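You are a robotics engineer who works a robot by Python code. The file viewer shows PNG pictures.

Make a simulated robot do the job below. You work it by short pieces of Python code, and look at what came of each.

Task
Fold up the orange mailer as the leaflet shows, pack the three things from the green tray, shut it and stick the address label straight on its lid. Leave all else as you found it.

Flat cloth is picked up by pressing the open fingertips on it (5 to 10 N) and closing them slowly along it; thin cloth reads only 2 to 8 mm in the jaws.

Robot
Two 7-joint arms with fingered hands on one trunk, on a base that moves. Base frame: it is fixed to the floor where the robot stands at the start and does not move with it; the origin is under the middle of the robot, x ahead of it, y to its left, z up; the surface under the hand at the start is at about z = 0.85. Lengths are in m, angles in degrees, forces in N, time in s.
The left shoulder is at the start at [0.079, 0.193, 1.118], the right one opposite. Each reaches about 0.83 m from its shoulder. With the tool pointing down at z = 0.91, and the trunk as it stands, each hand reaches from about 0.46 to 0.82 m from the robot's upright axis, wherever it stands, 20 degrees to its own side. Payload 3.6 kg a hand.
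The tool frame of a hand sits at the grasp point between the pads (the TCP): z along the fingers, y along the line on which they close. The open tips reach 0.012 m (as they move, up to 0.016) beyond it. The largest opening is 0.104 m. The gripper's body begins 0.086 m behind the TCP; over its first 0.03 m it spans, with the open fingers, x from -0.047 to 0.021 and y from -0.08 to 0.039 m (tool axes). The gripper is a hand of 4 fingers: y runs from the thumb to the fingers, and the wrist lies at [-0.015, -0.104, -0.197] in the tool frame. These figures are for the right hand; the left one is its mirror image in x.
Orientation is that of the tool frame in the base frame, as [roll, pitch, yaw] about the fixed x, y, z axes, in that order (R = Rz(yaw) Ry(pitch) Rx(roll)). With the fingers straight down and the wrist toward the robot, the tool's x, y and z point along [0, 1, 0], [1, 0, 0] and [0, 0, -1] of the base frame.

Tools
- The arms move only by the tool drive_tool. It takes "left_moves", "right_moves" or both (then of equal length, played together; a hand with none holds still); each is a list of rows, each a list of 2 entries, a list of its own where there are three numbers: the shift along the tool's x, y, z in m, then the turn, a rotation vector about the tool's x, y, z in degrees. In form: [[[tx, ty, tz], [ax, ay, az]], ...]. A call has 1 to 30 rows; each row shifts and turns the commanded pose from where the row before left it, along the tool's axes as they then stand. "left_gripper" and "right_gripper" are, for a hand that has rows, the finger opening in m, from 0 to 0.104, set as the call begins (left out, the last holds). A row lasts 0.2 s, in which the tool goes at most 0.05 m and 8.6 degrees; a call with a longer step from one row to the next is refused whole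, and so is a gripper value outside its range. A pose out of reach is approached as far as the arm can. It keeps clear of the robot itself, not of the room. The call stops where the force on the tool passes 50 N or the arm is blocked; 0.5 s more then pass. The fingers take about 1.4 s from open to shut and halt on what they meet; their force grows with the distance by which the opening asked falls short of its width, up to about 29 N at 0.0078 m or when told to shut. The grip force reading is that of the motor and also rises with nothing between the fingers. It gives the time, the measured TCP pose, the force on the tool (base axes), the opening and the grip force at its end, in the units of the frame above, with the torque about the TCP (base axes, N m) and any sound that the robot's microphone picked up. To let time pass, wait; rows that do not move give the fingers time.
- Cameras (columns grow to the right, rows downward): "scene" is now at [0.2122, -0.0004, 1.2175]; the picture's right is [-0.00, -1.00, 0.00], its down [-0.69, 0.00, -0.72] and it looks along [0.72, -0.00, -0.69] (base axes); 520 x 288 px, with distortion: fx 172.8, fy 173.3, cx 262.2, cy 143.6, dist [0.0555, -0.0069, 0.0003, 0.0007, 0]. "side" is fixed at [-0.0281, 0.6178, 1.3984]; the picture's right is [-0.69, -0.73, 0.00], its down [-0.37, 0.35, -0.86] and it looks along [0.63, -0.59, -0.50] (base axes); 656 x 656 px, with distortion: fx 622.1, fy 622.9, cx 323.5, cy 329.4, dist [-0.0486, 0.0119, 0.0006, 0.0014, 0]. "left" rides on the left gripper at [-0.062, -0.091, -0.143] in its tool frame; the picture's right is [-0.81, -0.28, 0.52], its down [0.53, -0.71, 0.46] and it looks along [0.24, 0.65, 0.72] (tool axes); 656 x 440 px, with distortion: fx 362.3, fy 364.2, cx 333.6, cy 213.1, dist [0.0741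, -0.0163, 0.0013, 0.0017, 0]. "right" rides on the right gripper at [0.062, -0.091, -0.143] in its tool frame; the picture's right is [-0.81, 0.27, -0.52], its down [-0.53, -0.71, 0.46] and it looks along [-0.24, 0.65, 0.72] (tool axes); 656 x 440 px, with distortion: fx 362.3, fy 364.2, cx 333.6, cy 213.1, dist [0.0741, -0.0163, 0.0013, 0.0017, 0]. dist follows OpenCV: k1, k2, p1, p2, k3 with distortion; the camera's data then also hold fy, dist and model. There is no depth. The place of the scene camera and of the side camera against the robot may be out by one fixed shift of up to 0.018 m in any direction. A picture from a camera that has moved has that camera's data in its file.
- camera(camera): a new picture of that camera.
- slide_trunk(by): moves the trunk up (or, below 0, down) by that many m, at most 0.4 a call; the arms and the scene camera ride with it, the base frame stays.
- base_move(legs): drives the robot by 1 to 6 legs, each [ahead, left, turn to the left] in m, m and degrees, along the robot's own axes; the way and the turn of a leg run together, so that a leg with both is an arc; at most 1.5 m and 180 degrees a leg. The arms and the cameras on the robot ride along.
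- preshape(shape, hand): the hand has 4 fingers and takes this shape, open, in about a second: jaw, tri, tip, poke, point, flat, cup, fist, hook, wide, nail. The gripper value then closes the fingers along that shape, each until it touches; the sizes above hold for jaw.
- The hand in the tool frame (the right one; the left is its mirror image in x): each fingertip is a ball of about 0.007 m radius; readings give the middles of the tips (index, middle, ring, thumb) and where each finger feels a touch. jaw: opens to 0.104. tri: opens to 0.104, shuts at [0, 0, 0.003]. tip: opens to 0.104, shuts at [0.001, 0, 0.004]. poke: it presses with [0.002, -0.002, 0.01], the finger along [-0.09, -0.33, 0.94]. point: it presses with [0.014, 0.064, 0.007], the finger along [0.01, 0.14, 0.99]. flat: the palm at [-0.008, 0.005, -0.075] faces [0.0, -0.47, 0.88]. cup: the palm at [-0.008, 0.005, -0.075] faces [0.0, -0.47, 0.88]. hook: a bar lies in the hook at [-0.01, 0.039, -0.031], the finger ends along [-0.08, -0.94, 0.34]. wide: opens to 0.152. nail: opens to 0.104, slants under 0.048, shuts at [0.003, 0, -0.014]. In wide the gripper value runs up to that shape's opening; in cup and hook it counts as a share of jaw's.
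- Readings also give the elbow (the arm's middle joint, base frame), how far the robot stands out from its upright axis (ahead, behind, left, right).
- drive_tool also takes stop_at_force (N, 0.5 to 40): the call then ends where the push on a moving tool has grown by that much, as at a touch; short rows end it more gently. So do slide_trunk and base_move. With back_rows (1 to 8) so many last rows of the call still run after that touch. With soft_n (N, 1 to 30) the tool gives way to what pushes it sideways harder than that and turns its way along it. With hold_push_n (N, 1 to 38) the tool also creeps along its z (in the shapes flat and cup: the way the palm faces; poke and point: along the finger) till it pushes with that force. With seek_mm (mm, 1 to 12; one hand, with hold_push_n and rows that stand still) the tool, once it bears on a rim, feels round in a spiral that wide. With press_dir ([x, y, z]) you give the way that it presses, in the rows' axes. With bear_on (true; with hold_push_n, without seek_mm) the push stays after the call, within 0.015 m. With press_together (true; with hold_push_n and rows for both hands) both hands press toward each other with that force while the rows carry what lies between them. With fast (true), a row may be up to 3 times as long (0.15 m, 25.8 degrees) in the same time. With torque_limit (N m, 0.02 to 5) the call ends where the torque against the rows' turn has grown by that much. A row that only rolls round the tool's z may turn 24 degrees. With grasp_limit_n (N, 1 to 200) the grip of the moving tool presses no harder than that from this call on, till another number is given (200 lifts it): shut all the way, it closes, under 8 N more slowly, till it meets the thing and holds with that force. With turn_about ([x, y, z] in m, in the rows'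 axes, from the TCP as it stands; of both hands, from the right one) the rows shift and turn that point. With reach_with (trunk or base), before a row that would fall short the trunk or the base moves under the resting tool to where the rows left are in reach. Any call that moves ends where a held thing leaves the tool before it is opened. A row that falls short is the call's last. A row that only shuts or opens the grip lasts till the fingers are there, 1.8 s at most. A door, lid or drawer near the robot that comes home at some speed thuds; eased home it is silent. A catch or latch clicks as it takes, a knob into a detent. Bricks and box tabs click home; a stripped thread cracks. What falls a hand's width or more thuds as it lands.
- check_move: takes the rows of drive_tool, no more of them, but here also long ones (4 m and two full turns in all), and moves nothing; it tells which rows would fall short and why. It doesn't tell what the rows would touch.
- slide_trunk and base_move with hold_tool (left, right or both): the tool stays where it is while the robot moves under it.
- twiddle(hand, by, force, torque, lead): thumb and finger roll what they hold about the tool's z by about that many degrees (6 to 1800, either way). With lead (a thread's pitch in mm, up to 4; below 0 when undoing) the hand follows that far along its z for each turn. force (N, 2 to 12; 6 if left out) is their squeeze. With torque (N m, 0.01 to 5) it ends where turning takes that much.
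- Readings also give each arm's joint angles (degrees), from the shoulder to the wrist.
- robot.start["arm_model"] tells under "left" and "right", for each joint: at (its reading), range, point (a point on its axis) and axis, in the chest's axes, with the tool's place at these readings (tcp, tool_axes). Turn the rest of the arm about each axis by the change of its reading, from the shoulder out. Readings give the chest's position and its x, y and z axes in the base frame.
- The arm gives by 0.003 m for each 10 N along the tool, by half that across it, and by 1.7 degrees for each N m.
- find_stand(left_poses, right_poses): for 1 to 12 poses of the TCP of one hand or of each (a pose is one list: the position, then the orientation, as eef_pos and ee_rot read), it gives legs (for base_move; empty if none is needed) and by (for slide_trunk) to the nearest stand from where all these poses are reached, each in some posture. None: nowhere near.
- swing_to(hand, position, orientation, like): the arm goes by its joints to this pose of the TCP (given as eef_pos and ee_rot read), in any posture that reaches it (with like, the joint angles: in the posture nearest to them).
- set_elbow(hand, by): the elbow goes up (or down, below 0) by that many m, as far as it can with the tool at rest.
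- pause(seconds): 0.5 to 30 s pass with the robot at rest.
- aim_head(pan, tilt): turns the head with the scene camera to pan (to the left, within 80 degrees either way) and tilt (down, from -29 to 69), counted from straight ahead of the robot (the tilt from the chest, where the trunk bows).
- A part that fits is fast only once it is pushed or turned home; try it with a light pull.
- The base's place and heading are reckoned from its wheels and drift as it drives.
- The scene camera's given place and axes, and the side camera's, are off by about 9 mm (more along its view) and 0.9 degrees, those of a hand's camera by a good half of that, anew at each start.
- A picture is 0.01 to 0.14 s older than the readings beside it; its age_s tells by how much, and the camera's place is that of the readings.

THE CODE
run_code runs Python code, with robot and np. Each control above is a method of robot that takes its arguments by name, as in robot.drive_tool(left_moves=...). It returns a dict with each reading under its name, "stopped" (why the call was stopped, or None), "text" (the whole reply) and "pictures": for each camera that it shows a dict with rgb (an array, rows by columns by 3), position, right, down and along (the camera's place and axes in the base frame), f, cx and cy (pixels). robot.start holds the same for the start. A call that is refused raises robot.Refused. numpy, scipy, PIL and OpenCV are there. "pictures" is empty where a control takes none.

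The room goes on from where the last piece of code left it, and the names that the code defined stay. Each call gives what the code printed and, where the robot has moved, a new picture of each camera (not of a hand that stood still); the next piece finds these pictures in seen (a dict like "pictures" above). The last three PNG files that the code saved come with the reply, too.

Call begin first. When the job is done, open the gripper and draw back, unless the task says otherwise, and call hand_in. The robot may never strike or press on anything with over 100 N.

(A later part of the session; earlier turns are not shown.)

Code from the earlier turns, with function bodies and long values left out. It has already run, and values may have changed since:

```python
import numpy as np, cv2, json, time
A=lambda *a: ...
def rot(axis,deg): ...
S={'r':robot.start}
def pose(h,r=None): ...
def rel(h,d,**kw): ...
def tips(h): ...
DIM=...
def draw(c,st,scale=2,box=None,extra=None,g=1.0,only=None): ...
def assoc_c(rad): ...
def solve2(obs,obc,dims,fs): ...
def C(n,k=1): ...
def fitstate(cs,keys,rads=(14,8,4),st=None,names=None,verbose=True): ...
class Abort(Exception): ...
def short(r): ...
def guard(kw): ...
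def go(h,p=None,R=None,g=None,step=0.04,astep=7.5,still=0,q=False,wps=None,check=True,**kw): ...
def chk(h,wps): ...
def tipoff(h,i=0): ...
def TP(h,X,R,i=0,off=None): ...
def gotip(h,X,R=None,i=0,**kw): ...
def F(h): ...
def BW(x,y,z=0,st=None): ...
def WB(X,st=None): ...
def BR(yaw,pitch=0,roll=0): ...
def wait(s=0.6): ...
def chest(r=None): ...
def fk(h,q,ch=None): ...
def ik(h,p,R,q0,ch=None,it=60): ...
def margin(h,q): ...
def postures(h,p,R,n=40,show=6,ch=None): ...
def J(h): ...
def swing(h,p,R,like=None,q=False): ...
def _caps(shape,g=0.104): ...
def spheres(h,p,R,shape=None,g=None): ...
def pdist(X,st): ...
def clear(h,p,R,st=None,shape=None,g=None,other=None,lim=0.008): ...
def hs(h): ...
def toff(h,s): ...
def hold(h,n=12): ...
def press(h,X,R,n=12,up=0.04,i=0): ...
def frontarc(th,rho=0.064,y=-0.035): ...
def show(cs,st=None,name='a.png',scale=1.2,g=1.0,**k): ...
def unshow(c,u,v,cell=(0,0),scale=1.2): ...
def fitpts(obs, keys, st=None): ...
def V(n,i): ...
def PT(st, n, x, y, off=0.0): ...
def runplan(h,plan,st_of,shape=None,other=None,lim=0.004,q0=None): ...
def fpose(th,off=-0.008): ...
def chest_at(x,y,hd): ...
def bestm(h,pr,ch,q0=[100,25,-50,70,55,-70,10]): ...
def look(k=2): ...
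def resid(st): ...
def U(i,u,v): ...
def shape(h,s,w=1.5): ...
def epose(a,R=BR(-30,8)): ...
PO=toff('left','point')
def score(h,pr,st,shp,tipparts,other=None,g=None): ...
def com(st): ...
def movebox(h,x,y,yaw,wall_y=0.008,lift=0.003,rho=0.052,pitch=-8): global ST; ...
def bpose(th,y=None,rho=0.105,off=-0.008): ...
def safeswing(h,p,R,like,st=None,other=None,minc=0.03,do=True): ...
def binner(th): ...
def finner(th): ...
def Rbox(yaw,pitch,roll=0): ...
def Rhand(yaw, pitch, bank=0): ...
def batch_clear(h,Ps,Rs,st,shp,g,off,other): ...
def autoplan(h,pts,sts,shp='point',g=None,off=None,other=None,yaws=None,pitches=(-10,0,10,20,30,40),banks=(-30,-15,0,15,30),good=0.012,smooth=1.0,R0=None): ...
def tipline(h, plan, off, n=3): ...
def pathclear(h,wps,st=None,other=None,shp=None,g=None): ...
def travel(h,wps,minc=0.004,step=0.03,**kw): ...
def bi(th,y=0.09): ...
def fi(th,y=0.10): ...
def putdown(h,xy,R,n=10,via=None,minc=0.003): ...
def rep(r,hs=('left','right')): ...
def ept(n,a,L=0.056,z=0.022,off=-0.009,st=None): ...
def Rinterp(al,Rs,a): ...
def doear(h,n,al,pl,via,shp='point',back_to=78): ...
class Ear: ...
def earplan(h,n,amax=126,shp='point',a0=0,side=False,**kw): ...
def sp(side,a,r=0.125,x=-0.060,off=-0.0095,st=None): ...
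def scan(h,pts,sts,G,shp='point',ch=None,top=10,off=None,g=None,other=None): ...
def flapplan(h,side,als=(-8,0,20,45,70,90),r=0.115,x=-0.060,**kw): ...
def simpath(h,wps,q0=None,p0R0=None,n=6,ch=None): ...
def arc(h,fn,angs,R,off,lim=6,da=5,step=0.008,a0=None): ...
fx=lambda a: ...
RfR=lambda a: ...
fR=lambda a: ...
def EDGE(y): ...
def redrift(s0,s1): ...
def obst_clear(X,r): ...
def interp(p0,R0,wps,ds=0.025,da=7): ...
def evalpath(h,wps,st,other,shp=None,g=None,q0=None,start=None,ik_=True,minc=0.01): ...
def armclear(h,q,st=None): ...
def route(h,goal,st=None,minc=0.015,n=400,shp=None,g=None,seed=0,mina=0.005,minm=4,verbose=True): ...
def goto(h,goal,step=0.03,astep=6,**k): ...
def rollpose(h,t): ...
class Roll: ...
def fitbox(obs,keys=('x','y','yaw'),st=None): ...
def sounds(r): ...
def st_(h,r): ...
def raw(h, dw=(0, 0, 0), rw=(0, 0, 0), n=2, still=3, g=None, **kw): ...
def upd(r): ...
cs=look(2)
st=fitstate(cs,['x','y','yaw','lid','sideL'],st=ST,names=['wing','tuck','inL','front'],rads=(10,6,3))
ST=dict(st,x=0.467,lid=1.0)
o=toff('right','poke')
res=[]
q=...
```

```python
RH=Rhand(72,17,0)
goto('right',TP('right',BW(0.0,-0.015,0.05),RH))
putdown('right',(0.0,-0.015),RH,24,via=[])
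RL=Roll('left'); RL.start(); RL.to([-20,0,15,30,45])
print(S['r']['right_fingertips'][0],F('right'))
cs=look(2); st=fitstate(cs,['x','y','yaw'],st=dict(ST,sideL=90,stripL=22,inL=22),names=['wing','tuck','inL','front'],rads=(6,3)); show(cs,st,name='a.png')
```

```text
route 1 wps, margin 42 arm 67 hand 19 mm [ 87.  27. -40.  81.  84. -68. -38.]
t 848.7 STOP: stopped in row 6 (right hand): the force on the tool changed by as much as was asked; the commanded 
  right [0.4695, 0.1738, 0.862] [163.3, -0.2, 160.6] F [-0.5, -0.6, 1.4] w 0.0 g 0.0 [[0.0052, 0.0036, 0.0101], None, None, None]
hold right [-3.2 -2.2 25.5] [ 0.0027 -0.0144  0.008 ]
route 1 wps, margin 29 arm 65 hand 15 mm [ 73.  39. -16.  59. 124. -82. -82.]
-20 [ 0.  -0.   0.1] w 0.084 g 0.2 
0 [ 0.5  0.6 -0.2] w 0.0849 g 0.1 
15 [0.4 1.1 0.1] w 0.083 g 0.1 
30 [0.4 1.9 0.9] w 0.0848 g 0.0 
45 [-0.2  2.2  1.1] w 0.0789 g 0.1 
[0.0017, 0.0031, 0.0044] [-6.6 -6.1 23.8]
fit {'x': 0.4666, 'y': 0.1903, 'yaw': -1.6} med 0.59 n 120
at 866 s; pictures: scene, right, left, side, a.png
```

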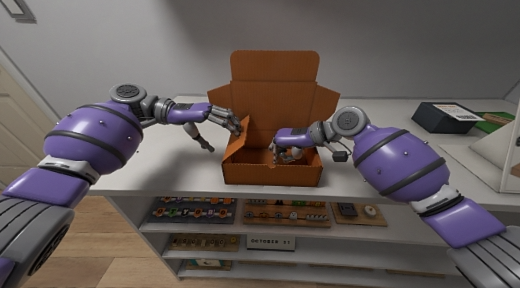

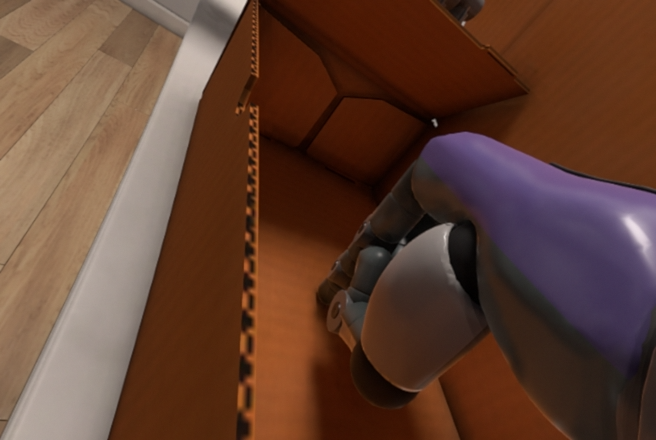

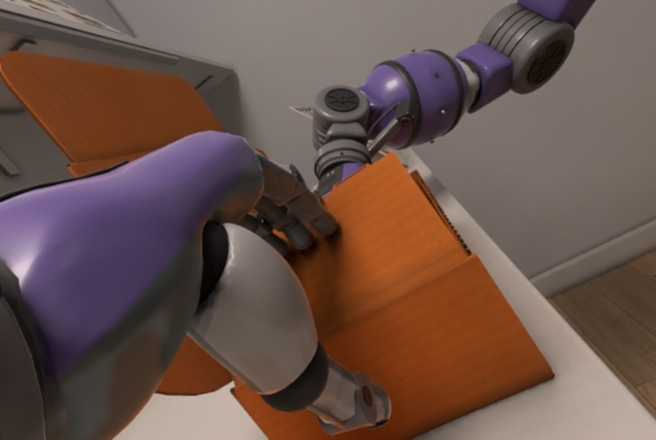

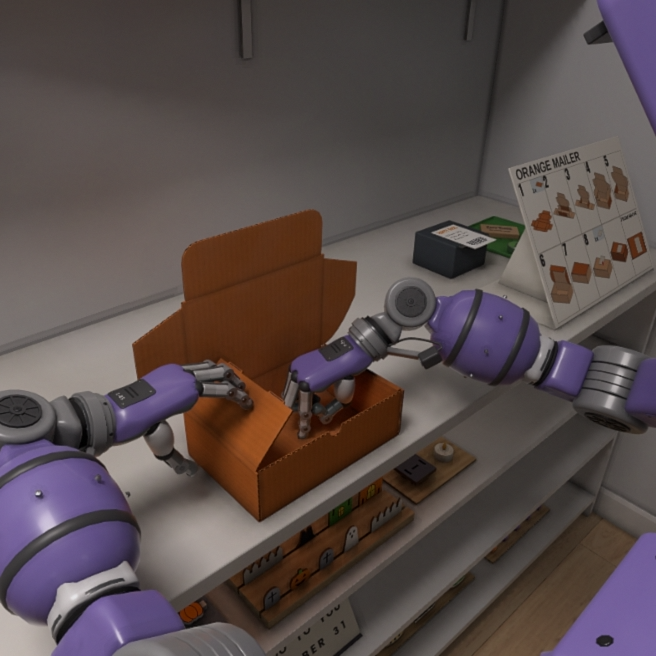

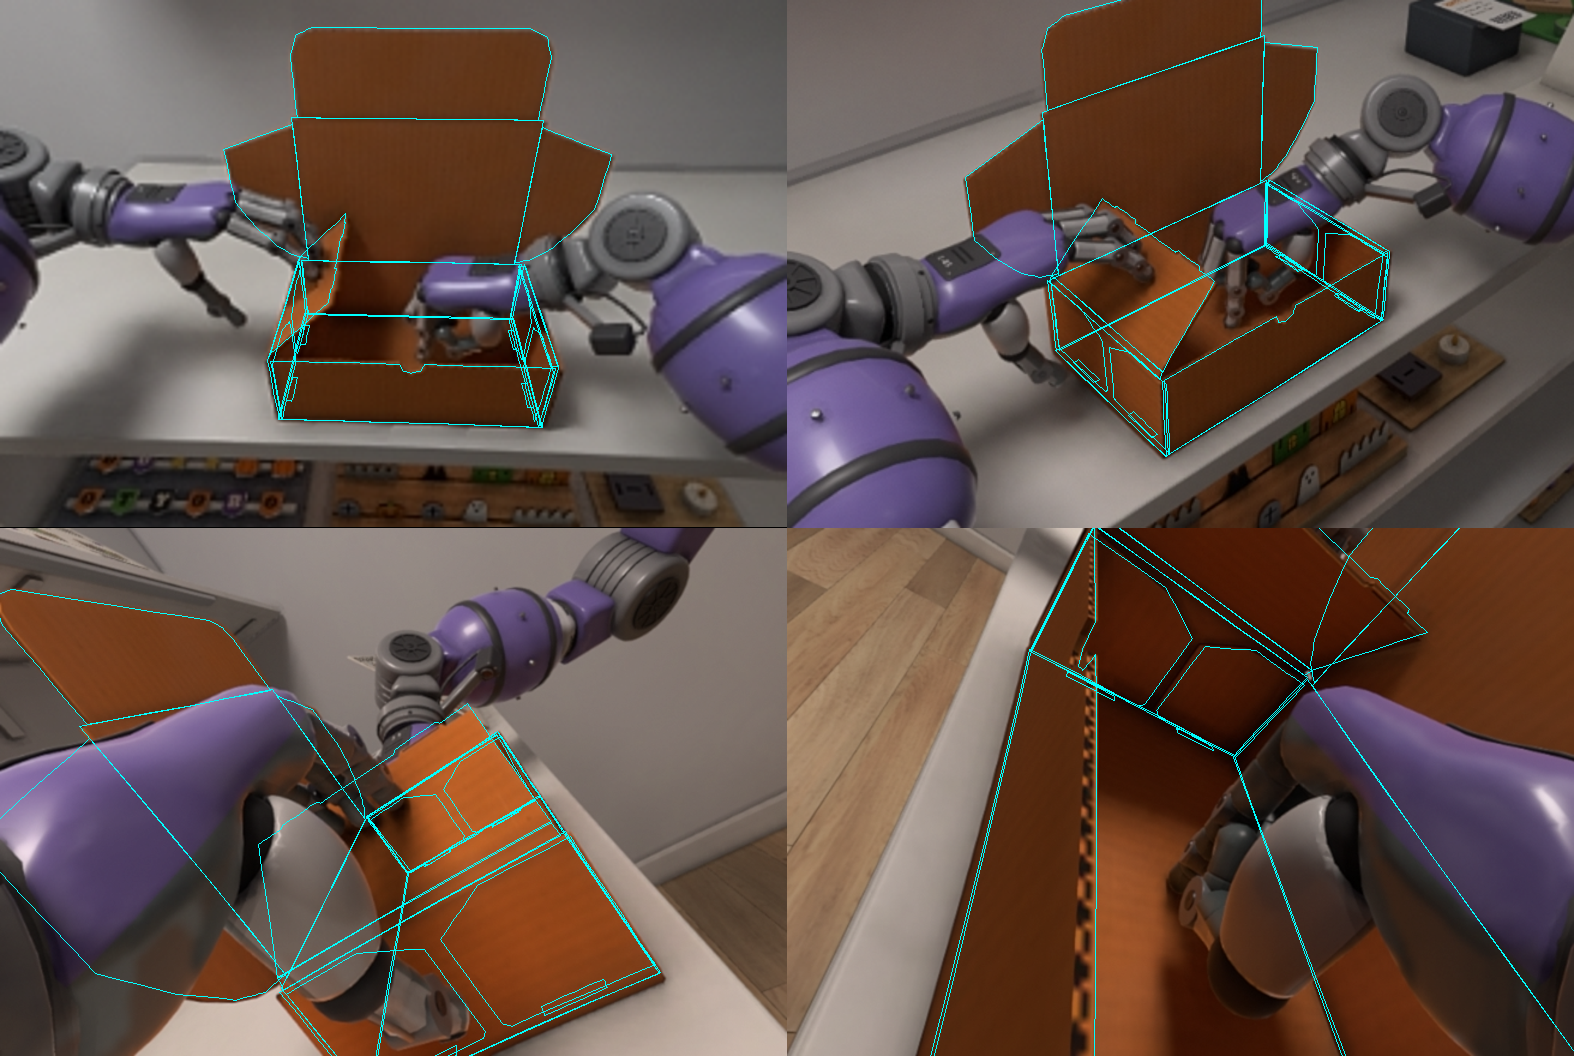

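```python
ST=dict(ST,x=0.466,y=0.191)
RL.to([60,75,88,100,110,120,130,140,150,160],lim=8)
c=C('right',4); draw(c,None,scale=4,box=(220,20,460,220),g=2.2).save('b1.png')
print(WB(tips('left')))
```

```text
60 [0.5 0.4 2.6] w 0.0774 g 0.1 
75 [0.2 0.8 1.4] w 0.0728 g 0.1 
88 [-0.3  0.8  1.7] w 0.0625 g 0.0 
100 [-0.1  0.6  1.8] w 0.0568 g 0.1 
110 [1.5 2.1 1.6] w 0.0505 g 1.0 
120 [-0.8  1.5  1.5] w 0.0472 g 0.8 
130 [-0.   0.5  3.3] w 0.0418 g 1.4 
140 [0.1 2.  4.4] w 0.0393 g 0.6 
150 [-0.5  4.3  3.7] w 0.0329 g 1.5 
160 [0.5 2.9 4.6] w 0.0285 g 4.8 
[[-0.0187  0.0896  0.0308]
 [-0.0001  0.0894  0.0311]
 [ 0.0154  0.0899  0.0348]
 [-0.0106  0.1289  0.0254]]
at 882 s; pictures: scene, left, side, b1.png
```

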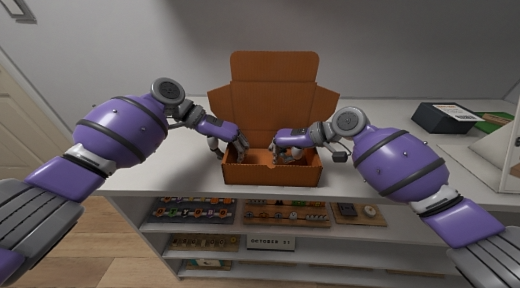

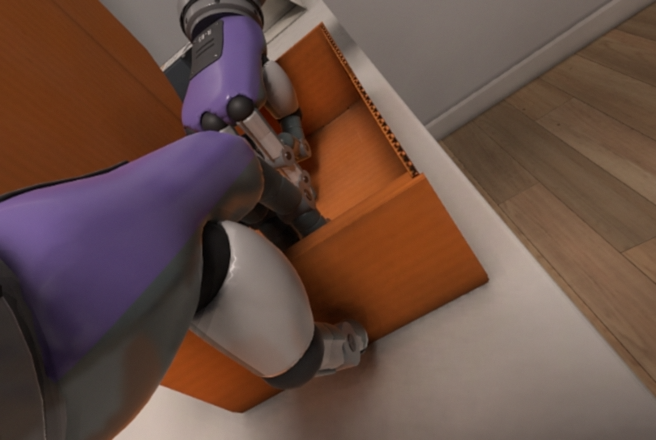

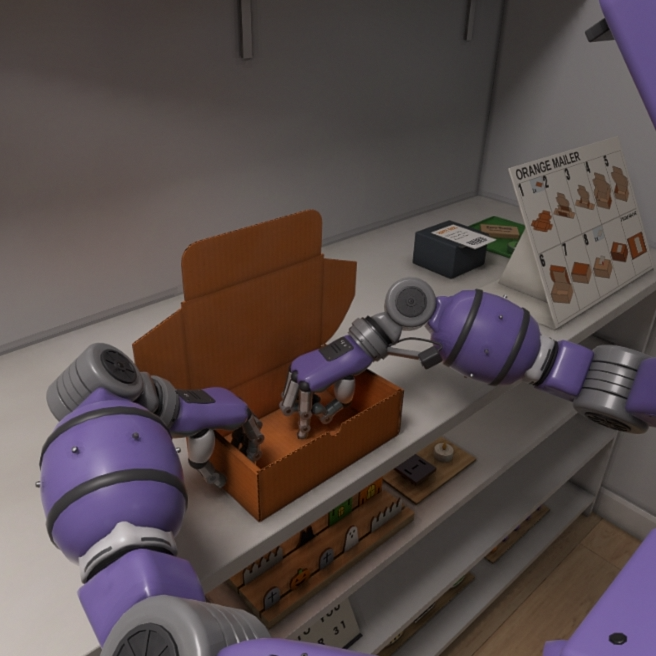

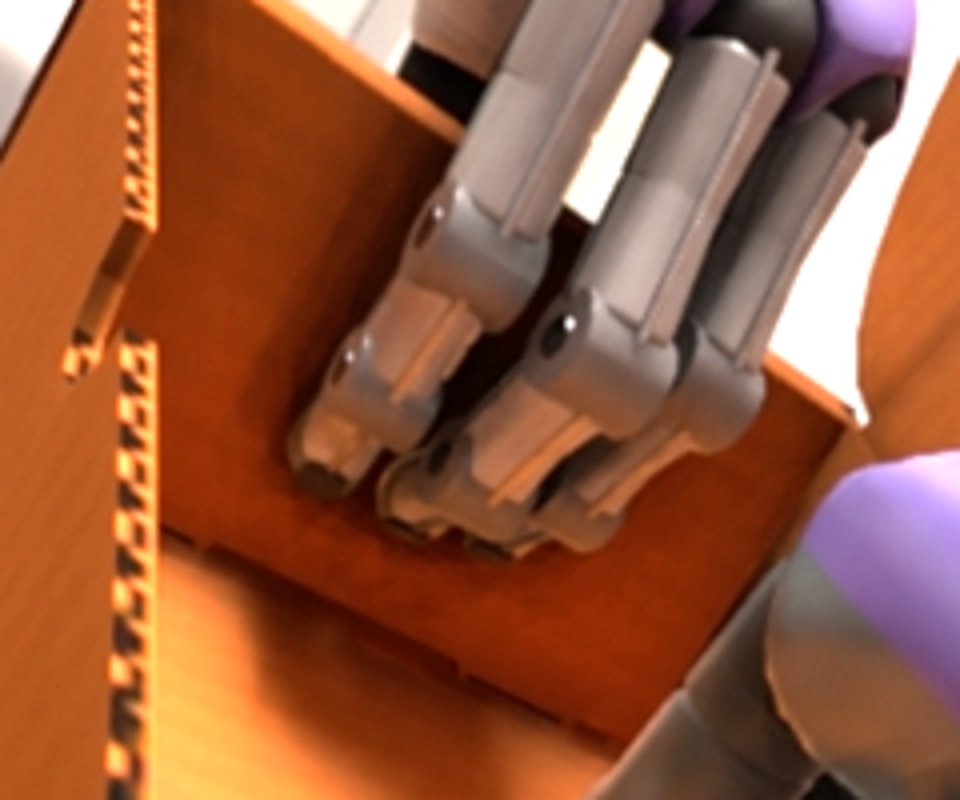

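```python
r=raw('left',(0,0.003,0.001),(-1,0,0),n=3,g=0.0,grasp_limit_n=200)
for i in range(5):
    f=A(r['left_mean force'])
    if r['left_gripper_width']<0.0105: break
    r=raw('left',(0,np.clip(f[1]*0.0004,-0.003,0.003)+0.0007,np.clip(f[2]*0.0004,-0.002,0.002)+0.0007),(-2.5,0,0),n=3)
print(WB(tips('left')),pose('left')[1][:,2])
c=C('right',4); draw(c,None,scale=4,box=(220,20,460,220),g=2.2).save('b1.png')
```

```text
w 0.0197 g 29.1 F [ 1.2 -1.   0.5] {}
w 0.0182 g 29.7 F [ 2.4  1.1 -0.1] {}
w 0.0176 g 28.9 F [ 0.6  2.6 -0.1] {}
w 0.0109 g 28.8 F [ 2.6  4.8 -0.2] {}
w 0.0096 g 29.1 F [ 2.1 -0.6 -1.9] {}
[[-0.0175  0.1078  0.0311]
 [ 0.0011  0.1077  0.0326]
 [ 0.0168  0.1066  0.0369]
 [-0.0097  0.1259  0.0254]] [-0.0087 -0.3599 -0.9329]
at 889 s; pictures: scene, left, side, b1.png
```

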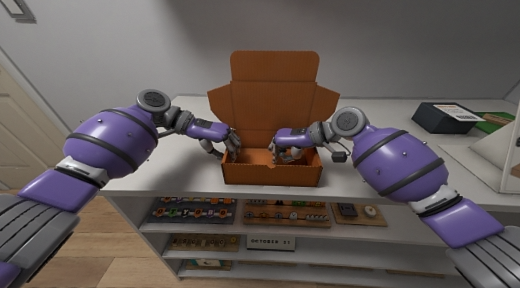

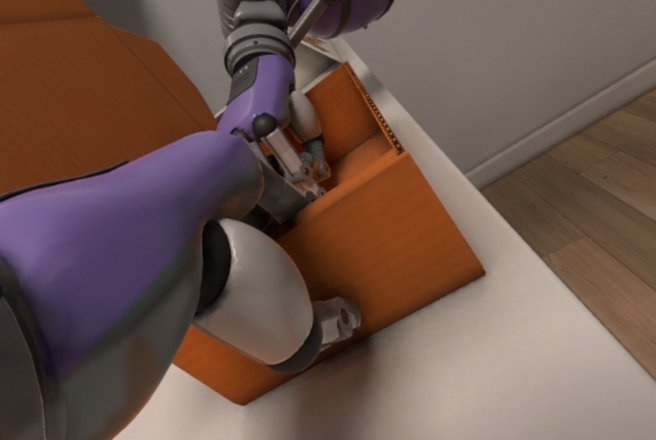

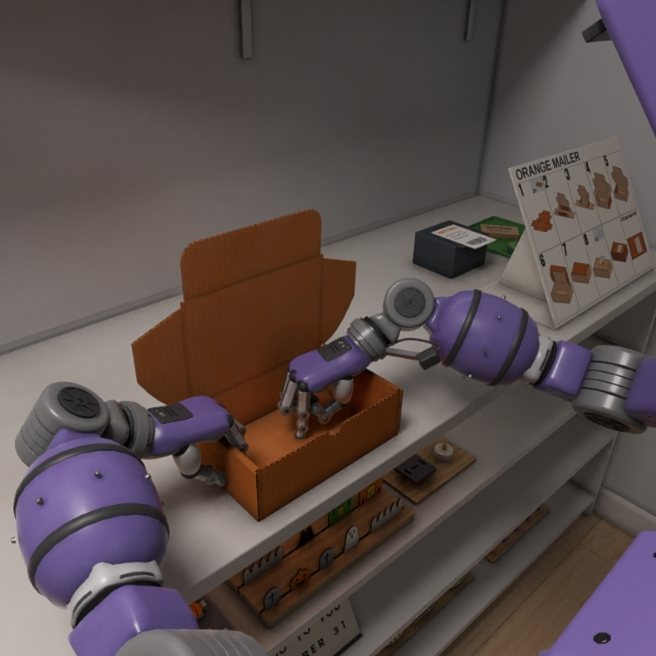

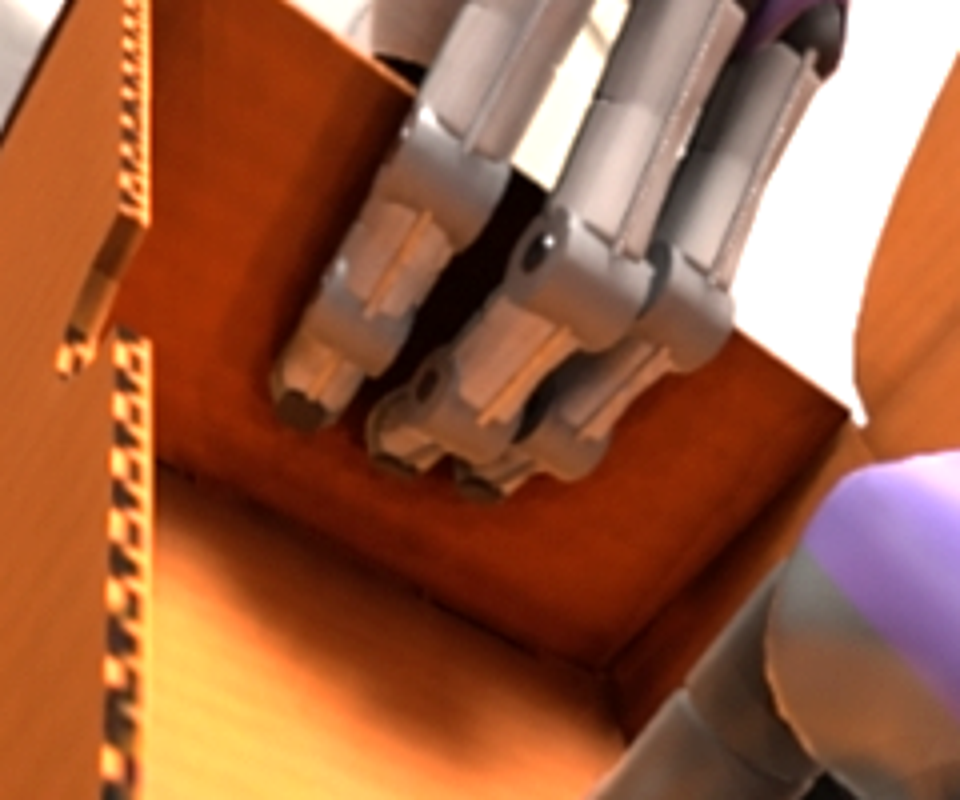

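```python
for i in range(4):
    f=A(r['left_mean force'])
    r=raw('left',(0,np.clip(f[1]*0.0004,-0.002,0.002),np.clip((f[2]-2)*0.0004,-0.002,0.002)),(4.5,0,0),n=3)
print(WB(tips('left')))
r=raw('left',n=1,still=4,g=0.03); wait(1)
c=C('right',4); draw(c,None,scale=4,box=(220,20,460,220),g=2.2).save('b1.png')
```

```text
SOUND: heard: click, click
w 0.0099 g 28.8 F [ 1.8 -1.4  0. ] {'heard': 'click, click'}
  SOUND: heard: click, click
w 0.0069 g 29.1 F [ 1.7 -0.4  0.3] {'heard': 'click, click'}
w 0.0068 g 28.8 F [ 0.4 -0.8 -0.1] {}
w 0.0065 g 29.1 F [ 2.2 -1.2  1.7] {}
[[-0.0216  0.1099  0.0283]
 [-0.0019  0.1078  0.0306]
 [ 0.0143  0.1082  0.0328]
 [-0.013   0.1274  0.0272]]
  SOUND: heard: click, click
w 0.0301 g 0.0 F [ 0.3 -0.6  0.7] {'heard': 'click, click'}
at 899 s; pictures: scene, left, side, b1.png
```

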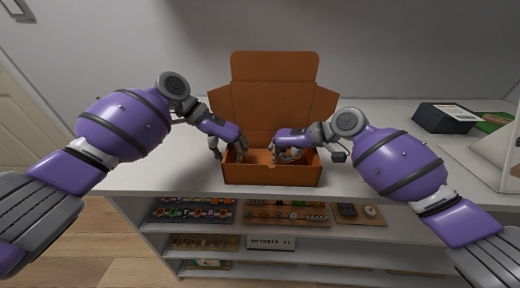

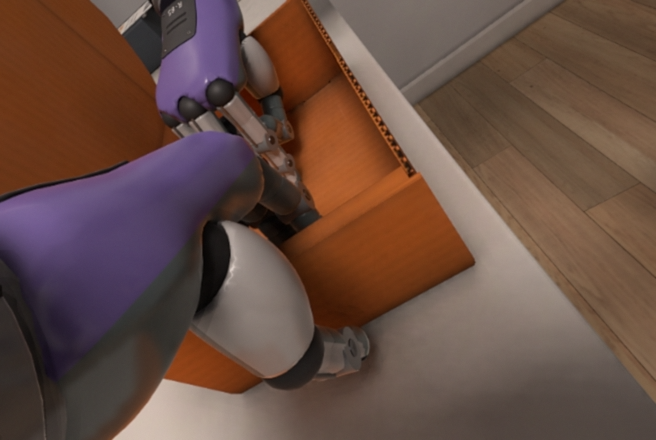

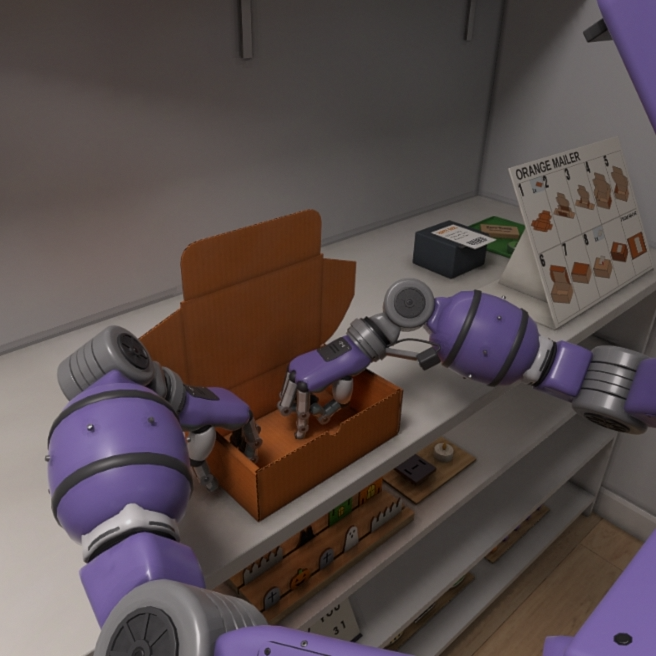

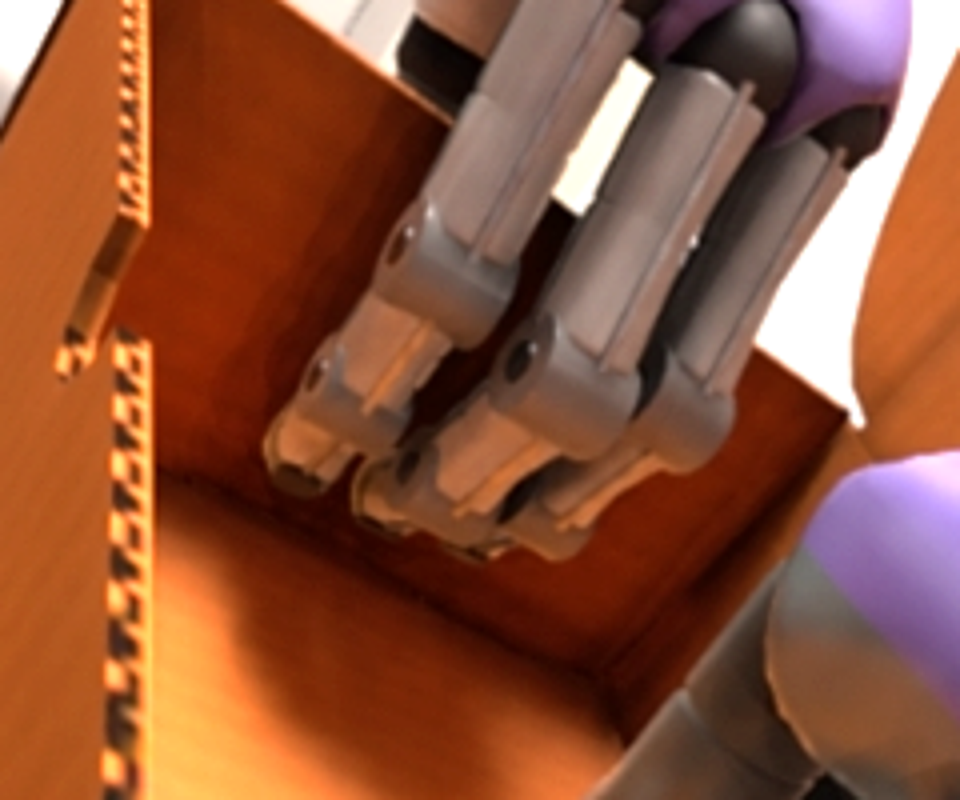

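```python
ST=dict(ST,sideL=90,stripL=90,inL=90,feL=90,beL=90)
rel('left',(0,0,0.075),step=0.015,q=True)
goto('left',(BW(-0.03,0.30,0.17),Rhand(-70,25,0)))
shape('left','point')
cs=look(2); st=fitstate(cs,['x','y','yaw','lid'],st=ST,names=['wing','tuck','front'],rads=(6,3)); show(cs,st,name='a.png'); ST=st
XB=DIM['d']+DIM['Hb']
def wp(n,a,L=0.053,zl=0.078,off=-0.009,lid=None):
    s=1 if n=='L' else -1; st=dict(ST); st['wing'+n]=a
    if lid is not None: st['lid']=lid
    return PT(st,'wing'+n,XB+zl,s*(DIM['wl']+L),off),st
def wingplan(h,als=(-16,0,25,50,75,100,128),**kw):
    n='L' if h=='left' else 'R'; s=1 if n=='L' else -1
    P=[wp(n,a) for a in als]; pts=[p[0] for p in P]; sts=[dict(p[1],**{'wing'+n:max(0,a)}) for p,a in zip(P,als)]
    pre=pts[0]+rot([0,0,1],ST['yaw'])@A(0.0,s*0.05,0)
    o='left' if h=='right' else 'right'
    return list(als),autoplan(h,[pre]+pts,[sts[0]]+sts,other=hs(o),**kw)[0]
alW,plW=wingplan('left',yaws=range(-105,-44,10),pitches=(10,20,30,40,50),banks=(-45,-30,-15,0,15),smooth=2)
```

```text
route 1 wps, margin 21 arm 116 hand 27 mm [ 93.  49. -26.  66. 110. -90. -59.]
fit {'x': 0.4663, 'y': 0.1928, 'yaw': -2.0, 'lid': 1.3} med 0.43 n 92
(-55, 50, -45) c44 m42 | (-55, 40, -45) c4 m42 | (-55, 40, -45) c5 m43 | (-55, 40, -45) c10 m45 | (-55, 40, -45) c13 m45 | (-55, 40, -45) c13 m46 | (-55, 40, -45) c13 m48 | (-55, 40, -45) c13 m50
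at 905 s; pictures: scene, left, side, a.png
```

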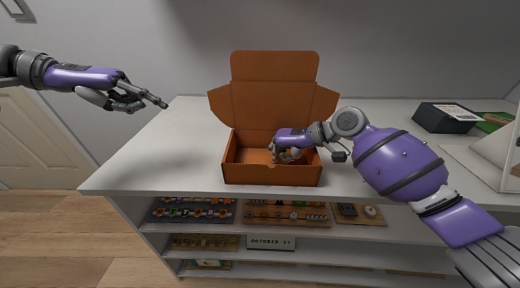

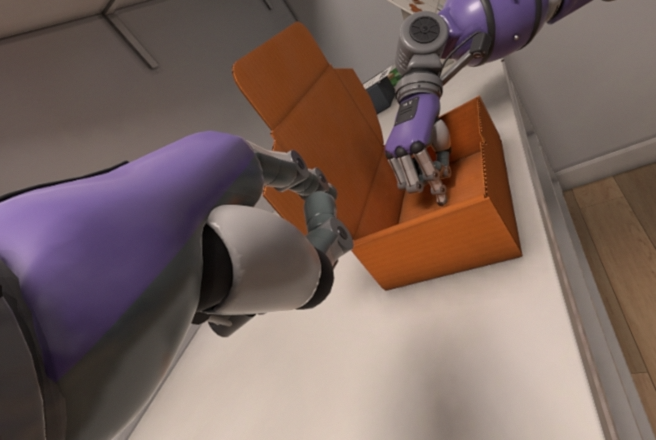

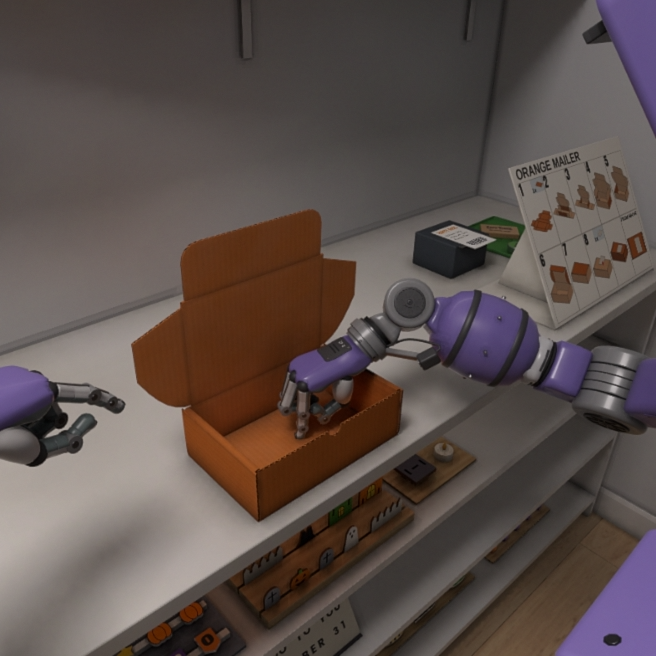

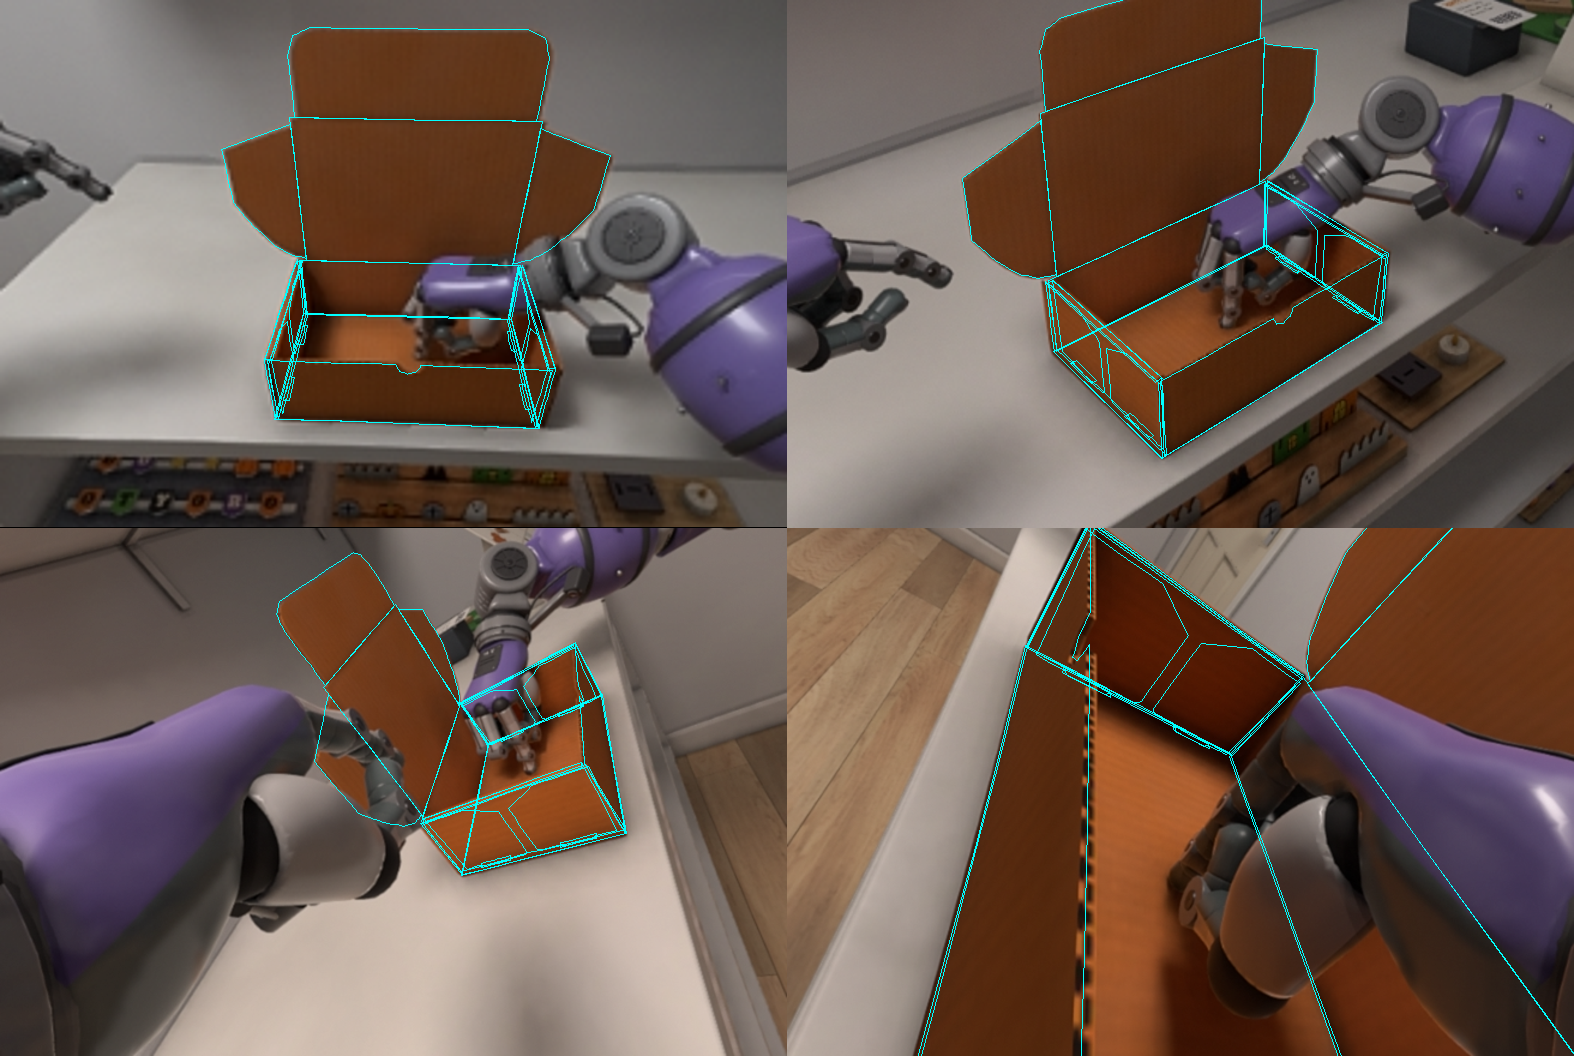

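```python
RW=Rhand(-58,40,-45)
fw=lambda a:wp('L',a,L=0.050)[0]
goto('left',(fw(-18)+A(0,0.05,0)-RW@PO,RW))
go('left',wps=[(fw(-18)-RW@PO,RW)],step=0.01,q=True)
arc('left',fw,[0,15,30,45],RW,PO,a0=-18,lim=6)
cs=look(1); st=fitstate(cs,['lid','wingL'],st=dict(ST,wingL=30,lid=8),names=['wing','tuck'],rads=(20,12,6,3)); show(cs,st,name='a.png')
```

```text
Traceback (most recent call last):
  File "code148", line 3, in <module>
    goto('left',(fw(-18)+A(0,0.05,0)-RW@PO,RW))
    ~~~~^^^^^^^^^^^^^^^^^^^^^^^^^^^^^^^^^^^^^^^
Abort: no route
at 905 s; pictures: none, as the robot has not moved
```

```python
sh=fk('left',J('left'))[2][1]
for ypb in [(-58,40,-45),(-55,40,-45),(-52,45,-45),(-50,40,-50)]:
    R=Rhand(*ypb)
    for X in (fw(-18)+A(0,0.05,0),fw(-18),fw(0)):
        p=X-R@PO; q,e=ik('left',p,R,J('left')); print(ypb,round(np.linalg.norm(p+R@A(0.015,-0.104,-0.197)-sh),3),q.round(),round(e,4),clear('left',p,R,ST,lim=0.006))
```

```text
(-58, 40, -45) 0.607 [107.  25. -28.   8. 115. -89. -50.] 0.0033 []
(-58, 40, -45) 0.589 [ 95.  27. -27.  36. 116. -78. -37.] 0.0001 ['wingL/thtip 2']
(-58, 40, -45) 0.578 [ 90.  31. -27.  45. 117. -76. -34.] 0.0 ['wingL/index -2', 'wingL/itip -1']
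(-55, 40, -45) 0.594 [ 96.  31. -26.  31. 117. -81. -40.] 0.0001 []
(-55, 40, -45) 0.576 [ 90.  30. -27.  46. 116. -72. -32.] 0.0001 ['wingL/thtip 1']
(-55, 40, -45) 0.564 [ 86.  33. -26.  52. 117. -71. -30.] 0.0001 ['wingL/index -2', 'wingL/itip -2']
(-52, 45, -45) 0.568 [ 84.  35. -22.  51. 119. -68. -33.] 0.0001 []
(-52, 45, -45) 0.55 [ 81.  33. -24.  60. 116. -61. -28.] 0.0002 ['wingL/thtip -1']
(-52, 45, -45) 0.538 [ 78.  35. -23.  65. 117. -59. -26.] 0.0 ['wingL/index -4', 'wingL/itip -3']
(-50, 40, -50) 0.573 [ 87.  35. -24.  47. 118. -71. -28.] 0.0 []
(-50, 40, -50) 0.555 [ 84.  33. -26.  57. 116. -64. -22.] 0.0 ['wingL/thtip -0']
(-50, 40, -50) 0.544 [ 81.  36. -25.  62. 117. -63. -20.] 0.0 ['wingL/index -3', 'wingL/itip -2']
at 905 s; pictures: none, as the robot has not moved
```

```python
rel('right',(0,0,0.02),step=0.008,q=True)
goto('right',(BW(-0.10,-0.20,0.17),Rhand(60,22,0)))
goto('left',(BW(-0.10,0.28,0.17),Rhand(-62,25,0)))
NM=['wing','tuck','front']
def move_base(legs,keys=('x','y','yaw'),names=None):
    global ST
    cs=look(1); s0=fitstate([cs[0],cs[2],cs[3]],list(keys),st=ST,names=names or NM,rads=(6,3))
    r=upd(robot.base_move(legs=legs)); print(r['robot x, y, heading'],r['stopped'])
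    cs=look(1); s1=fitstate([cs[0],cs[2],cs[3]],list(keys),st=s0,names=names or NM,rads=(14,8,4,3))
    redrift(s0,s1); ST=s1
move_base([[0.065,0,0]])
cs=look(1); show(cs,ST,name='a.png')
```

```text
route 2 wps, margin 33 arm 71 hand 15 mm [ 70.  62. -14. 111. 103. -69. -25.]
route 1 wps, margin 29 arm 216 hand 123 mm [ 73.  64. -16.  96. 116. -74. -44.]
fit {'x': 0.4669, 'y': 0.1907, 'yaw': -1.6} med 0.19 n 73
[-0.0773, 0.2119, -0.2] None
fit {'x': 0.466, 'y': 0.1908, 'yaw': -2.0} med 0.25 n 74
drift -0.0009 0.0001 -0.41
at 912 s; pictures: scene, right, left, side, a.png
```

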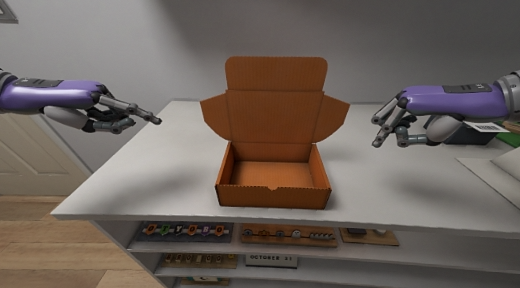

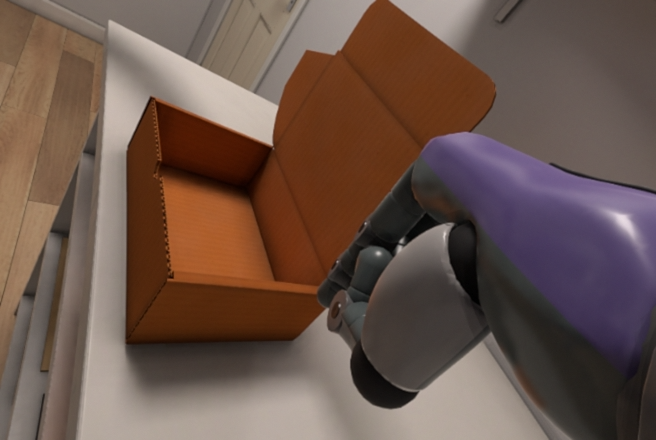

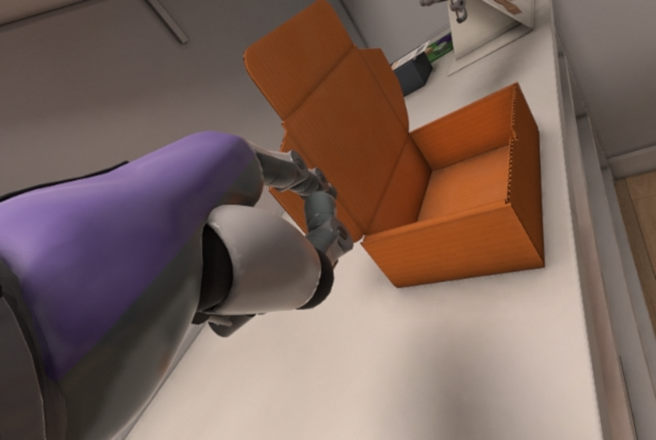

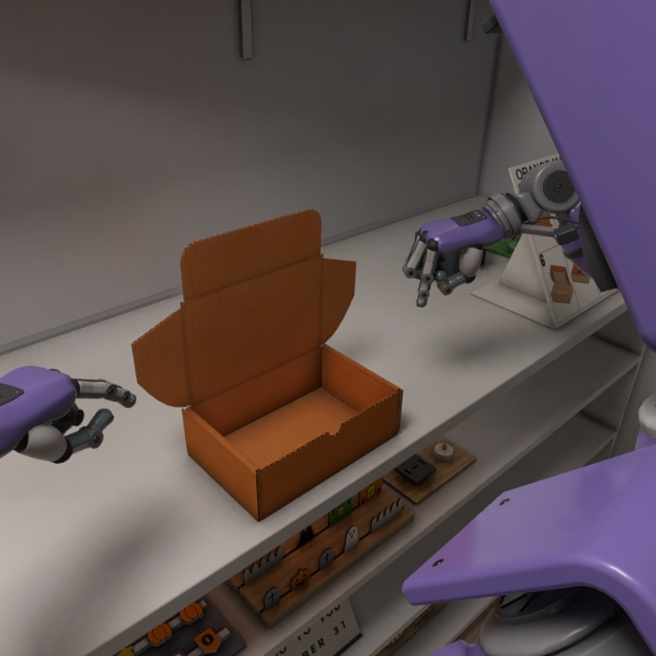

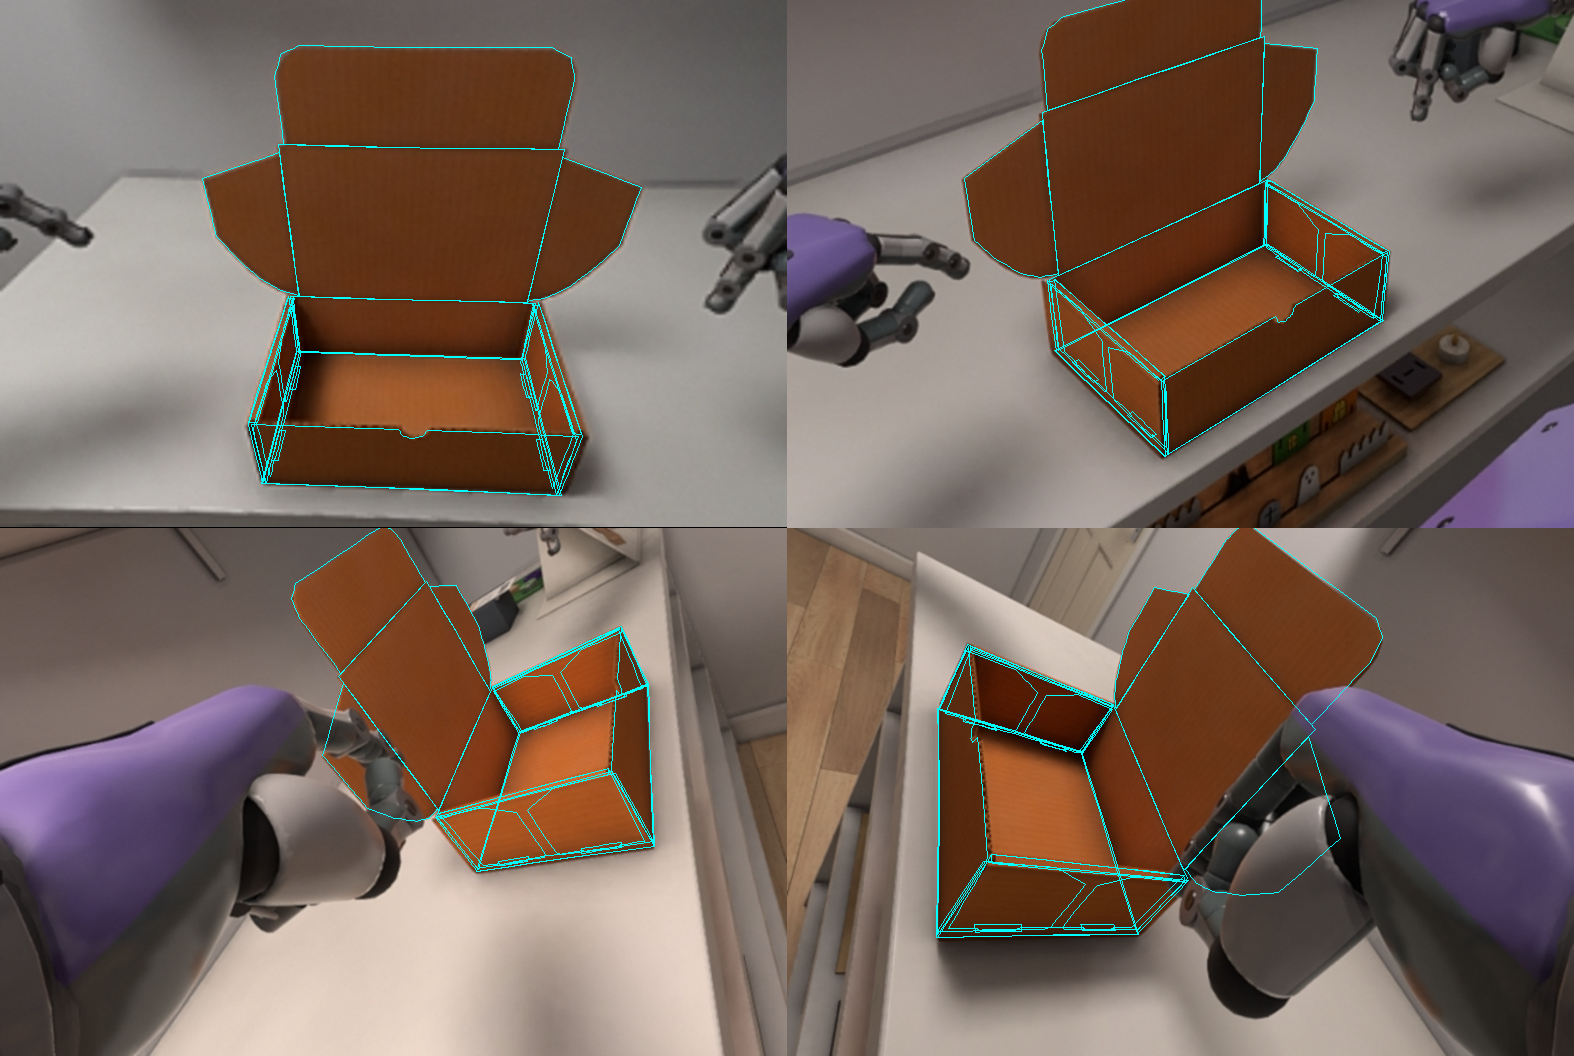

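```python
RH=Rhand(68,17,0)
goto('right',TP('right',BW(-0.005,-0.01,0.05),RH))
putdown('right',(-0.005,-0.01),RH,24,via=[])
alW,plW=wingplan('left',yaws=range(-105,-44,10),pitches=(10,20,30,40,50),banks=(-45,-30,-15,0,15),smooth=2)
```

```text
route 1 wps, margin 31 arm 83 hand 24 mm [ 78.  35. -40. 105.  76. -65. -20.]
t 916.8 STOP: stopped in row 7 (right hand): the force on the tool changed by as much as was asked; the commanded 
  right [0.461, 0.1788, 0.8619] [162.9, 0.1, 156.0] F [0.8, 0.3, 1.0] w 0.0 g 0.0 [[0.0042, 0.0028, 0.0115], None, None, None]
hold right [-0.2 -1.1 25.4] [-0.0064 -0.0088  0.0078]
(-55, 30, -30) c44 m36 | (-65, 30, -30) c9 m28 | (-65, 30, -30) c7 m29 | (-65, 30, -30) c12 m31 | (-65, 30, -30) c13 m35 | (-65, 30, -30) c13 m38 | (-65, 30, -30) c13 m42 | (-65, 30, -30) c13 m44
at 918 s; pictures: scene, right, side
```

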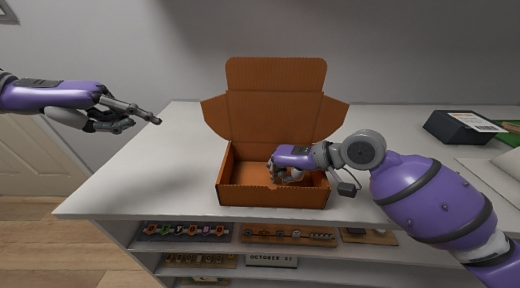

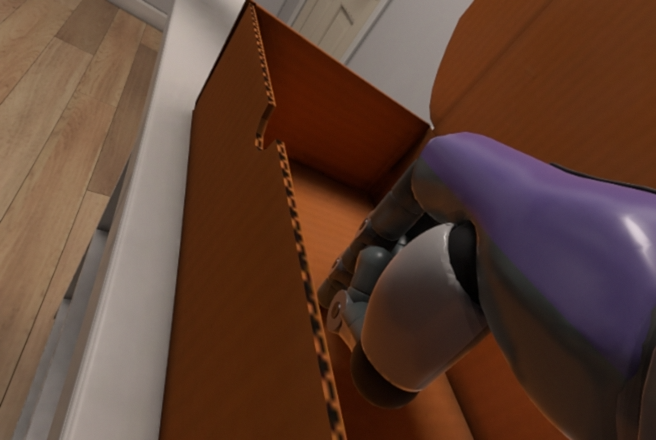

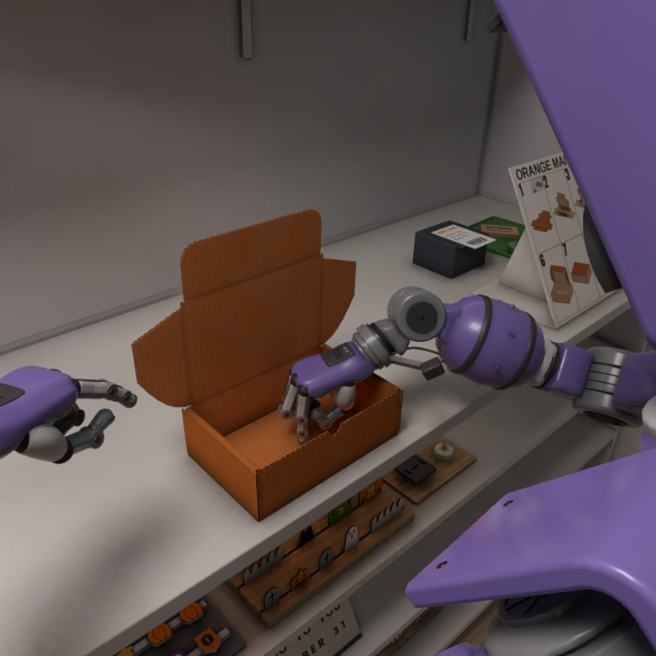

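```python
RW=Rhand(-65,30,-30)
fw=lambda a:wp('L',a,L=0.051)[0]
R0=Rhand(-58,30,-30)
goto('left',(fw(-14)+A(0,0.045,0)-R0@PO,R0))
go('left',wps=[(fw(-14)-RW@PO,RW)],step=0.01,q=True)
arc('left',fw,[0,15,30,45],RW,PO,a0=-14,lim=6)
cs=look(1); st=fitstate(cs,['lid','wingL'],st=dict(ST,wingL=30,lid=8),names=['wing','tuck'],rads=(20,12,6,3)); show(cs,st,name='a.png')
```

```text
route 1 wps, margin 32 arm 124 hand 23 mm [ 89.  41. -28.  57. 114. -82. -38.]
0 [ 0.1 -0.3  0.2]; 15 [0.7 0.1 0.4]; 30 [ 1.8  0.4 -0.5]; 45 [ 2.2  2.5 -0.4]; 
fit {'lid': 10.8, 'wingL': 24.6} med 0.5 n 71
at 929 s; pictures: scene, left, side, a.png
```

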